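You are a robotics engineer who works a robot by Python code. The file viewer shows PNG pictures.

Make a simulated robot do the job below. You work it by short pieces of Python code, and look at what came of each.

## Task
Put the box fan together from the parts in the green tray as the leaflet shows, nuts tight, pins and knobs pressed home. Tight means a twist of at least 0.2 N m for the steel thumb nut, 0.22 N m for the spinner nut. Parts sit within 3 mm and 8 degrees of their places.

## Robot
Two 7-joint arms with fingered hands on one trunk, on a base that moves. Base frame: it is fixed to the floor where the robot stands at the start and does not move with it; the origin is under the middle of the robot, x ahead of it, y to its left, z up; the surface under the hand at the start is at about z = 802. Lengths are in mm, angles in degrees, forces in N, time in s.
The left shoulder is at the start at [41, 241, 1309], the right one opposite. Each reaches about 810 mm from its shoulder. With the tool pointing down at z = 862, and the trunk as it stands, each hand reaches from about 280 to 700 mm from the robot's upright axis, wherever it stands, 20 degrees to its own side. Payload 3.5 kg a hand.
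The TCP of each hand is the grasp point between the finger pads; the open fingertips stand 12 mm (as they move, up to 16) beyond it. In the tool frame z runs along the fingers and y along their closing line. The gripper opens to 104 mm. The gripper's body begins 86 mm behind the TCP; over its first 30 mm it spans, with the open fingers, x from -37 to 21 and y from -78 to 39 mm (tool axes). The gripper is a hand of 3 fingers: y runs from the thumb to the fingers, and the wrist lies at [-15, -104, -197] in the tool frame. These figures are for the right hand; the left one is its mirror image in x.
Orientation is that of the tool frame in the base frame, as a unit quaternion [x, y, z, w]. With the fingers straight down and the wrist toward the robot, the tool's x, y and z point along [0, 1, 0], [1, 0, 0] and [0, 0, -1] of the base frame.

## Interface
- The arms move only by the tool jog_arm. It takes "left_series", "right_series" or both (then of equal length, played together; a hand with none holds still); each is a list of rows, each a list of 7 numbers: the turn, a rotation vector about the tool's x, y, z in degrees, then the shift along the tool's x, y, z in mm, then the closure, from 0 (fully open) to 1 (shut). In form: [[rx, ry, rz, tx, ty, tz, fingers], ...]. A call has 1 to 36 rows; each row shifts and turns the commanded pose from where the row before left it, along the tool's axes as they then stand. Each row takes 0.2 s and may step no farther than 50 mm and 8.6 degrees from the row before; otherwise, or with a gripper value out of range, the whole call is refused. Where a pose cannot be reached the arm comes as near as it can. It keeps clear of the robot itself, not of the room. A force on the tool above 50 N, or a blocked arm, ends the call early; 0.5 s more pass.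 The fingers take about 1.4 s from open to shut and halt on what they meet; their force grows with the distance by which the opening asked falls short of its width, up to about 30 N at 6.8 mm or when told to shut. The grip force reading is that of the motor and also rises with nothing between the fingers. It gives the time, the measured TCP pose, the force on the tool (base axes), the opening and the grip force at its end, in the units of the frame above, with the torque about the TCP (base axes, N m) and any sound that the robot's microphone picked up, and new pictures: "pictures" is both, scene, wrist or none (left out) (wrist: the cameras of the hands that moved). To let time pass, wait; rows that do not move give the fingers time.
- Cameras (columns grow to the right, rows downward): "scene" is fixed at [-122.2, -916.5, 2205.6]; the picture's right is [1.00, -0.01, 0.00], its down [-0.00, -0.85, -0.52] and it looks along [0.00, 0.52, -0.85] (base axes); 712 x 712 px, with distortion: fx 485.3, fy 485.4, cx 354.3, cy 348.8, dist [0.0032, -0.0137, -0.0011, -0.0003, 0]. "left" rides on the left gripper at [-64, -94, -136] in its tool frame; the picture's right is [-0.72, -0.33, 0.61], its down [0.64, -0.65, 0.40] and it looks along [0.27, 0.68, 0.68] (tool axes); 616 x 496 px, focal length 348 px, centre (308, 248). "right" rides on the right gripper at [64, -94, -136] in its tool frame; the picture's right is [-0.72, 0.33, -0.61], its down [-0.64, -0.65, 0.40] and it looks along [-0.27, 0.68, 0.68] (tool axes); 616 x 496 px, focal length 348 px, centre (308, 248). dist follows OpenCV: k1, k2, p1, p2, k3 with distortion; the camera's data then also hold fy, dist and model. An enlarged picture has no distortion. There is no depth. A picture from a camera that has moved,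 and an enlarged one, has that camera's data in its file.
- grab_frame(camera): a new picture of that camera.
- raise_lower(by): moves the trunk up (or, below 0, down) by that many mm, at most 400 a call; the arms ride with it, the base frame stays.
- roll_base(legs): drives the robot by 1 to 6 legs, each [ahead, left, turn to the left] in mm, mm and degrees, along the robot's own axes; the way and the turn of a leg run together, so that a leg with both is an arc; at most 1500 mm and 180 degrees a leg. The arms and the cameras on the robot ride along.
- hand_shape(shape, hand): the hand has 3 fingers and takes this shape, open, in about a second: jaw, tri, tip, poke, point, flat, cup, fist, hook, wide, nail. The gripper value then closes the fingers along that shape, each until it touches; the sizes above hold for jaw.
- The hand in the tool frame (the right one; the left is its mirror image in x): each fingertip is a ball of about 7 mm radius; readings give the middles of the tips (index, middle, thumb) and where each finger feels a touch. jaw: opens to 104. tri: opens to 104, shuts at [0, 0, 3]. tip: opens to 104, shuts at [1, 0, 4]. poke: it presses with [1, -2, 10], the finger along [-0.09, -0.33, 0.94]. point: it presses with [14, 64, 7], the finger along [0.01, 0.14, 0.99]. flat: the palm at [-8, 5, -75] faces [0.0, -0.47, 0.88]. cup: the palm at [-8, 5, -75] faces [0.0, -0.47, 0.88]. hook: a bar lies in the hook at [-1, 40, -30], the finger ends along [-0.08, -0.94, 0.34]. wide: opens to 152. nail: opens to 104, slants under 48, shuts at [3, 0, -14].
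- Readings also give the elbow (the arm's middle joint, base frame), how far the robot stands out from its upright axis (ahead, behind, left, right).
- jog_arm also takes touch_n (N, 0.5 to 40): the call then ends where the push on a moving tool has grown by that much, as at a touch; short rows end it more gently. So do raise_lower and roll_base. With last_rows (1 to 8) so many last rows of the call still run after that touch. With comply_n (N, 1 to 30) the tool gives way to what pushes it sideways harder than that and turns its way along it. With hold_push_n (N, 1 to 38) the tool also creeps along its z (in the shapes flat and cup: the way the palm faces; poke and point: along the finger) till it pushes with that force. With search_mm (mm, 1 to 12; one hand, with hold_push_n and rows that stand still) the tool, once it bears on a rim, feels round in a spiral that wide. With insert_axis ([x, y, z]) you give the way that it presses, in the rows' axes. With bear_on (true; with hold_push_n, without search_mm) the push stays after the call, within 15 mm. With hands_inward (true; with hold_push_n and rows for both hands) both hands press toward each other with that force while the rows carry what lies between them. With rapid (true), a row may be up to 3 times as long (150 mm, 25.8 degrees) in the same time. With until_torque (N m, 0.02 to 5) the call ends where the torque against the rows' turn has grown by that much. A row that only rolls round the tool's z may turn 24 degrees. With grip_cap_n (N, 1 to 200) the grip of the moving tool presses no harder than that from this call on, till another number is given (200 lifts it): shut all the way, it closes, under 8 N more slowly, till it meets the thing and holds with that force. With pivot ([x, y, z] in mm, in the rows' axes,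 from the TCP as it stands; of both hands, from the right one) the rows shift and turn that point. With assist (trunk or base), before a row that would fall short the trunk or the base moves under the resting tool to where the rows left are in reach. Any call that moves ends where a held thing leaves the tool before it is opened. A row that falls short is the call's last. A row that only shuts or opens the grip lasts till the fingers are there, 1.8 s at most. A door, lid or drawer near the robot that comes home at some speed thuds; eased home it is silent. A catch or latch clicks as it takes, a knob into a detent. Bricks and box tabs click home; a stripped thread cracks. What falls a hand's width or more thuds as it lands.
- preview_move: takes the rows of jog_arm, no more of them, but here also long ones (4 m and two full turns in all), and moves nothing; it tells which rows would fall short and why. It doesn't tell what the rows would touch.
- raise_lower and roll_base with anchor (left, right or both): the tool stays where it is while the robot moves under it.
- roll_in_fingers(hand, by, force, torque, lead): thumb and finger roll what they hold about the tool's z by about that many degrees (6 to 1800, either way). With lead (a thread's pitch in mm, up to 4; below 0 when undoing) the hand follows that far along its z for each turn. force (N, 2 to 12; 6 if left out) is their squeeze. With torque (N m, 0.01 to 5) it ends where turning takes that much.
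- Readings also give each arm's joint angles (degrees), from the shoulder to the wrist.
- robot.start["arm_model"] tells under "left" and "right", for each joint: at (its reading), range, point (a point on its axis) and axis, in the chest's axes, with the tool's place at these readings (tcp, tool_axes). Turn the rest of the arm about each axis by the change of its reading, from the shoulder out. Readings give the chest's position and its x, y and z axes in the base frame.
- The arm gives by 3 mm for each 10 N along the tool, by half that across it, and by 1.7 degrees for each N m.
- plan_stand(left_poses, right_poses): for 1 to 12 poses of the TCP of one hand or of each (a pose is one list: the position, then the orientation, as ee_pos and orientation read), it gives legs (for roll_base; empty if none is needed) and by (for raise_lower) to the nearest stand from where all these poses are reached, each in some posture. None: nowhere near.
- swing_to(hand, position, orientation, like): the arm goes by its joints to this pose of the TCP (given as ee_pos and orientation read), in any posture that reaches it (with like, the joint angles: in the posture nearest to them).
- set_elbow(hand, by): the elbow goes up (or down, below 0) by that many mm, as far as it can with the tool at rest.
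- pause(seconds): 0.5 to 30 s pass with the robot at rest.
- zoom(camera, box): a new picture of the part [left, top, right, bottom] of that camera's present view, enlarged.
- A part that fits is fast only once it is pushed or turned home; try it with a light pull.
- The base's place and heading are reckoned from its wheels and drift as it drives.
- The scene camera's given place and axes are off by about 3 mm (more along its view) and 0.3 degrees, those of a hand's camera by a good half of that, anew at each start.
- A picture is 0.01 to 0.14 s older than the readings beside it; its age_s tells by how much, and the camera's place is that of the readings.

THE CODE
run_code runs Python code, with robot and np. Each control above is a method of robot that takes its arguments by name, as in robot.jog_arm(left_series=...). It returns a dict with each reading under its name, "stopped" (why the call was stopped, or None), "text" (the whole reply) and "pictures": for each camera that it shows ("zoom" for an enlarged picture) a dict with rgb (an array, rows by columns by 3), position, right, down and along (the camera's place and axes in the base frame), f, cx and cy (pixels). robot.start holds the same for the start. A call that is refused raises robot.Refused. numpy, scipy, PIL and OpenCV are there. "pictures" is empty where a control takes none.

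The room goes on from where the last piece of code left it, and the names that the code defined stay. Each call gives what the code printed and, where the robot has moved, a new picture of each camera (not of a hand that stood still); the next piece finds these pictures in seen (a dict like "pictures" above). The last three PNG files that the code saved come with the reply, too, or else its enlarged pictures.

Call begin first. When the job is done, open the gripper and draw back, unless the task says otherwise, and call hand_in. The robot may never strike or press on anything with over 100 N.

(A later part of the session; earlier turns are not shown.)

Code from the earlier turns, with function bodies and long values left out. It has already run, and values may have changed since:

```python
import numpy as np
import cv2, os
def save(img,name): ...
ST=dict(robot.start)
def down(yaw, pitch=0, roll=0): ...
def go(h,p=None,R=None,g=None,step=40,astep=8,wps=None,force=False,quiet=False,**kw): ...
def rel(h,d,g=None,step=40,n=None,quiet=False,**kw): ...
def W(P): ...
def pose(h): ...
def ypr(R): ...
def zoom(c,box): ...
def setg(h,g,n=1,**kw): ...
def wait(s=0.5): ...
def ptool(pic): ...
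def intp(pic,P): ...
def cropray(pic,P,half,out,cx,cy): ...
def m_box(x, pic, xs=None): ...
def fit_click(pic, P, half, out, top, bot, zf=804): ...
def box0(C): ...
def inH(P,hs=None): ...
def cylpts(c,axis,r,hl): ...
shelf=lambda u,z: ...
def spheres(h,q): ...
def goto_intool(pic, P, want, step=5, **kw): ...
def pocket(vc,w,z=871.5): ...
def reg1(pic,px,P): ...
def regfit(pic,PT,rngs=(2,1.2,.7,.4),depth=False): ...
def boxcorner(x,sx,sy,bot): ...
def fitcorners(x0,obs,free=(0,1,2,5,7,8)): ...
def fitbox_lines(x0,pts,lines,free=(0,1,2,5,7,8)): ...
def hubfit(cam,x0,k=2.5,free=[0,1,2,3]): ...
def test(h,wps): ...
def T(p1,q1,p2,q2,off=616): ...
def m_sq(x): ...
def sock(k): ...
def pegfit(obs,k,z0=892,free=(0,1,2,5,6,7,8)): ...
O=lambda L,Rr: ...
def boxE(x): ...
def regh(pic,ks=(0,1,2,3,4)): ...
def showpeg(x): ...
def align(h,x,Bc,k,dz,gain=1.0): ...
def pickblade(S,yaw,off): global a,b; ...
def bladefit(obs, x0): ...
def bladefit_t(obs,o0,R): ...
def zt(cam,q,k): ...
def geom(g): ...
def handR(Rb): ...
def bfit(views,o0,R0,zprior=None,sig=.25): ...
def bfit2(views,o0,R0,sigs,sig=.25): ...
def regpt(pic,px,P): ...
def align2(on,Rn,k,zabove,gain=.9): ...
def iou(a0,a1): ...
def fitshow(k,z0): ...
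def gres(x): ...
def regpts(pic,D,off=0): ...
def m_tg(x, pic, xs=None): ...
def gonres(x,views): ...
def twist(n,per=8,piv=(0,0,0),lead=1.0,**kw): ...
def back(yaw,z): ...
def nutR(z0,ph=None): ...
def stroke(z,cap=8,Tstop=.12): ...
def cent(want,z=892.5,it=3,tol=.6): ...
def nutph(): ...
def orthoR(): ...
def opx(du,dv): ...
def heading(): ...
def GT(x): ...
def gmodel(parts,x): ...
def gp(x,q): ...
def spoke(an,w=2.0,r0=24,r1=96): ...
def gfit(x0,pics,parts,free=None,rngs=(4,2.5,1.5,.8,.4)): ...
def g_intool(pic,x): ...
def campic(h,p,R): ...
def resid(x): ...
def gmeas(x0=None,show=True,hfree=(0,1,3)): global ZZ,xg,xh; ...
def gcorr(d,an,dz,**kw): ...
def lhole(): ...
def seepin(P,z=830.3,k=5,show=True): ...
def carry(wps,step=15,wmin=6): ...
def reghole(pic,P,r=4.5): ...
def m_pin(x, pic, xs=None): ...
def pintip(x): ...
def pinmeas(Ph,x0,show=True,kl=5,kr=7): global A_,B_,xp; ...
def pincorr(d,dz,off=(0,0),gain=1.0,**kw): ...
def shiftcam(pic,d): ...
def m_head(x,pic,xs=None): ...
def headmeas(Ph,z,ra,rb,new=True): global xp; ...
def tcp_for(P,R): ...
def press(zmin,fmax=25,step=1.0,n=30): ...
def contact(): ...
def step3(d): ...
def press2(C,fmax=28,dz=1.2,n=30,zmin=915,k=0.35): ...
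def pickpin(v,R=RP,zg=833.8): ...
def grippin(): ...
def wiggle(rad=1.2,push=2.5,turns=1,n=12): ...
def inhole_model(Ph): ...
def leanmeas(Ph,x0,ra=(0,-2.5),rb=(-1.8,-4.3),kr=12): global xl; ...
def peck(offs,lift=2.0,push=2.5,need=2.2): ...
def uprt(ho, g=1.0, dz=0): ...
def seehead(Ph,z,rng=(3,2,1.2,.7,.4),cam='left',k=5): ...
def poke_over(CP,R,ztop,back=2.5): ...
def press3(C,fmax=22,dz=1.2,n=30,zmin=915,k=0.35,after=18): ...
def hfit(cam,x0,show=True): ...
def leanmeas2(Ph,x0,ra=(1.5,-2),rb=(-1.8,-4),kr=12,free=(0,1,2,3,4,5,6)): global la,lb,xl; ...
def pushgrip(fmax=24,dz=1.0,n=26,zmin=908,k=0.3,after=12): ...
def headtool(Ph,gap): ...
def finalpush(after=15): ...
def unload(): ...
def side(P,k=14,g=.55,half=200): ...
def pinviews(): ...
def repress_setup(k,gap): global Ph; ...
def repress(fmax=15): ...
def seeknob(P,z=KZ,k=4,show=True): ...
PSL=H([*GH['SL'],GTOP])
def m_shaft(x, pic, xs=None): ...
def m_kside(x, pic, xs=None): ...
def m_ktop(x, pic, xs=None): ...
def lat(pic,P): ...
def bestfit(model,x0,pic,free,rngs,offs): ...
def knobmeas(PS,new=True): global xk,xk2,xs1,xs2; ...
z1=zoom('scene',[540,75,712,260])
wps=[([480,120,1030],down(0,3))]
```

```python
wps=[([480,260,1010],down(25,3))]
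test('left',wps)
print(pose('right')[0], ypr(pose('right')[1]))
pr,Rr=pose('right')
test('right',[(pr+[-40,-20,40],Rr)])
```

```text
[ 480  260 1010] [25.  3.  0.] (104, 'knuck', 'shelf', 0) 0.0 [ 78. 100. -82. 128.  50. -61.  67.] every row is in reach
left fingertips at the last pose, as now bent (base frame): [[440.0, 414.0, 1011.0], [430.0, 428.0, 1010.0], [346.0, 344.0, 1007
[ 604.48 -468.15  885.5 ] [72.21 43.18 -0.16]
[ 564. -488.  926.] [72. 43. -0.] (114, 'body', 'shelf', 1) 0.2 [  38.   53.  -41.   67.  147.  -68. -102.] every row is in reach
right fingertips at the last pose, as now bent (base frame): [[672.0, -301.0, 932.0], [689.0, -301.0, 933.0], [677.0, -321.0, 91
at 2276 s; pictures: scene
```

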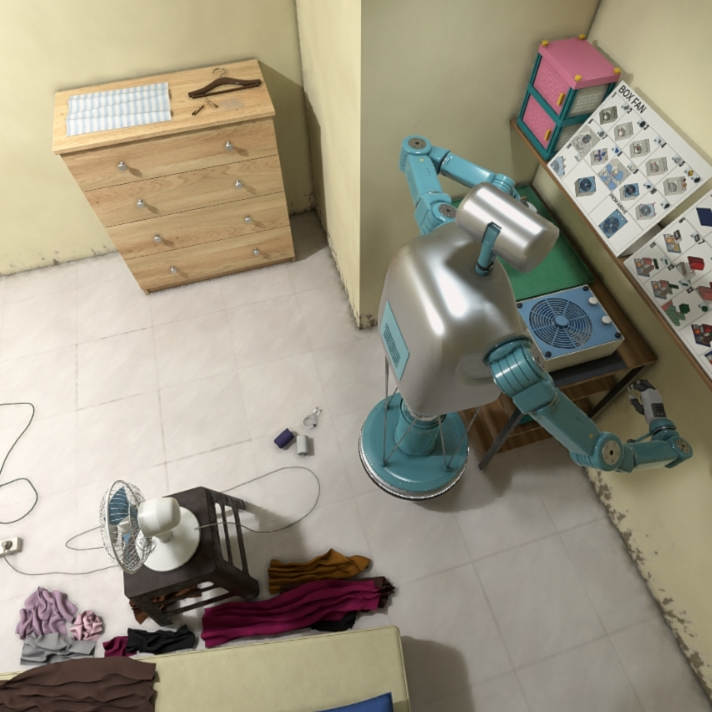

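```python
go('left',wps=wps,step=30)
go('right',pr+[-30,-20,90],Rr,step=20,touch_n=6)
setg('right',0.0,n=1)
setg('left',0.0,n=1)
zf=zoom('scene',[495,255,655,415])
save(zf['rgb'],'a.png')
```

```text
left t=2279.0 p=[ 482.08  262.7  1009.  ] ypr=[25.22  2.98  0.09] F=[-0.6 -0.7  0.4] T=[0.02 0.02 0.  ] w=95.8 gf=0.0 elb=[ 117.  335. 1247.]
right t=2283.4 p=[ 575.39 -486.86  977.1 ] ypr=[72.16 43.18 -0.01] F=[-0.9 -0.7  0.7] T=[0.02 0.01 0.  ] w=10.0 gf=0.0 elb=[ 245. -687. 1090.]
w 98.6 gf 0.1 tips [[7.4, 58.0, 2.6], [-10.9, 58.1, 3.4], [0.5, -59.0, 1.6]] {'left_mean force': [0.07, 0.0, 0.11], 'right_mean force': [-0.09, 0.0, -0.1]}
w 95.8 gf 0.0 tips [[-9.0, 58.0, 3.1], [7.6, 58.7, 4.8], [0.1, -58.9, 0.9]] {'left_mean force': [-0.74, -0.05, -0.44], 'right_mean force': [0.3, -0.42, -0.41]}
at 2289 s; pictures: scene, right, left, a.png
```

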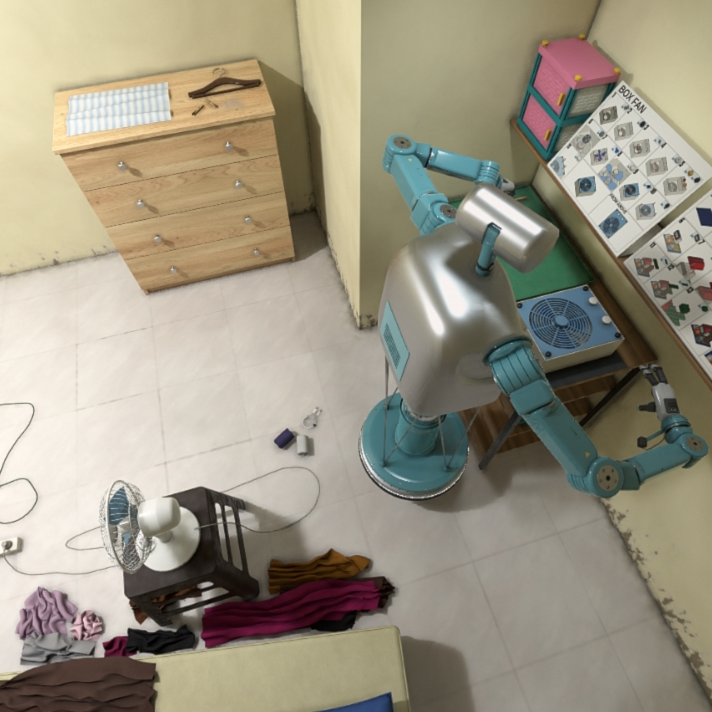

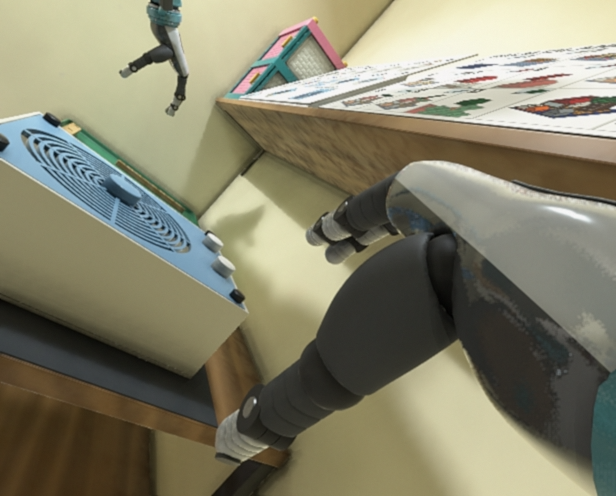

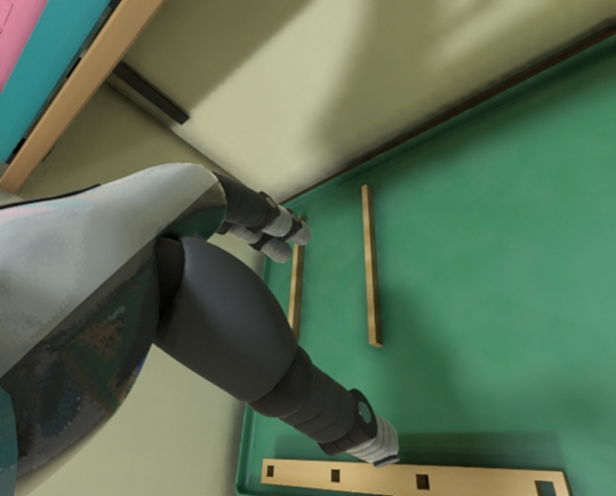

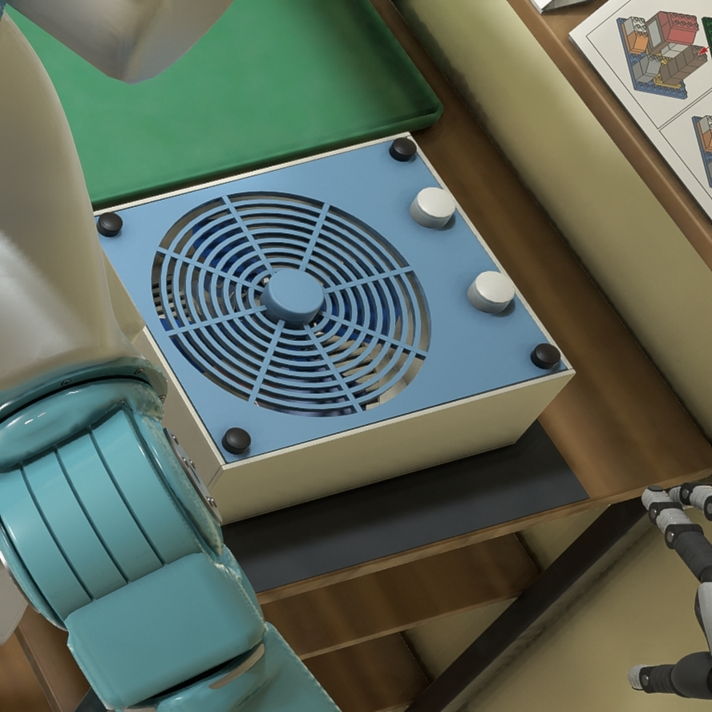

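Request:
hand_in()

```text
Handed in.
```

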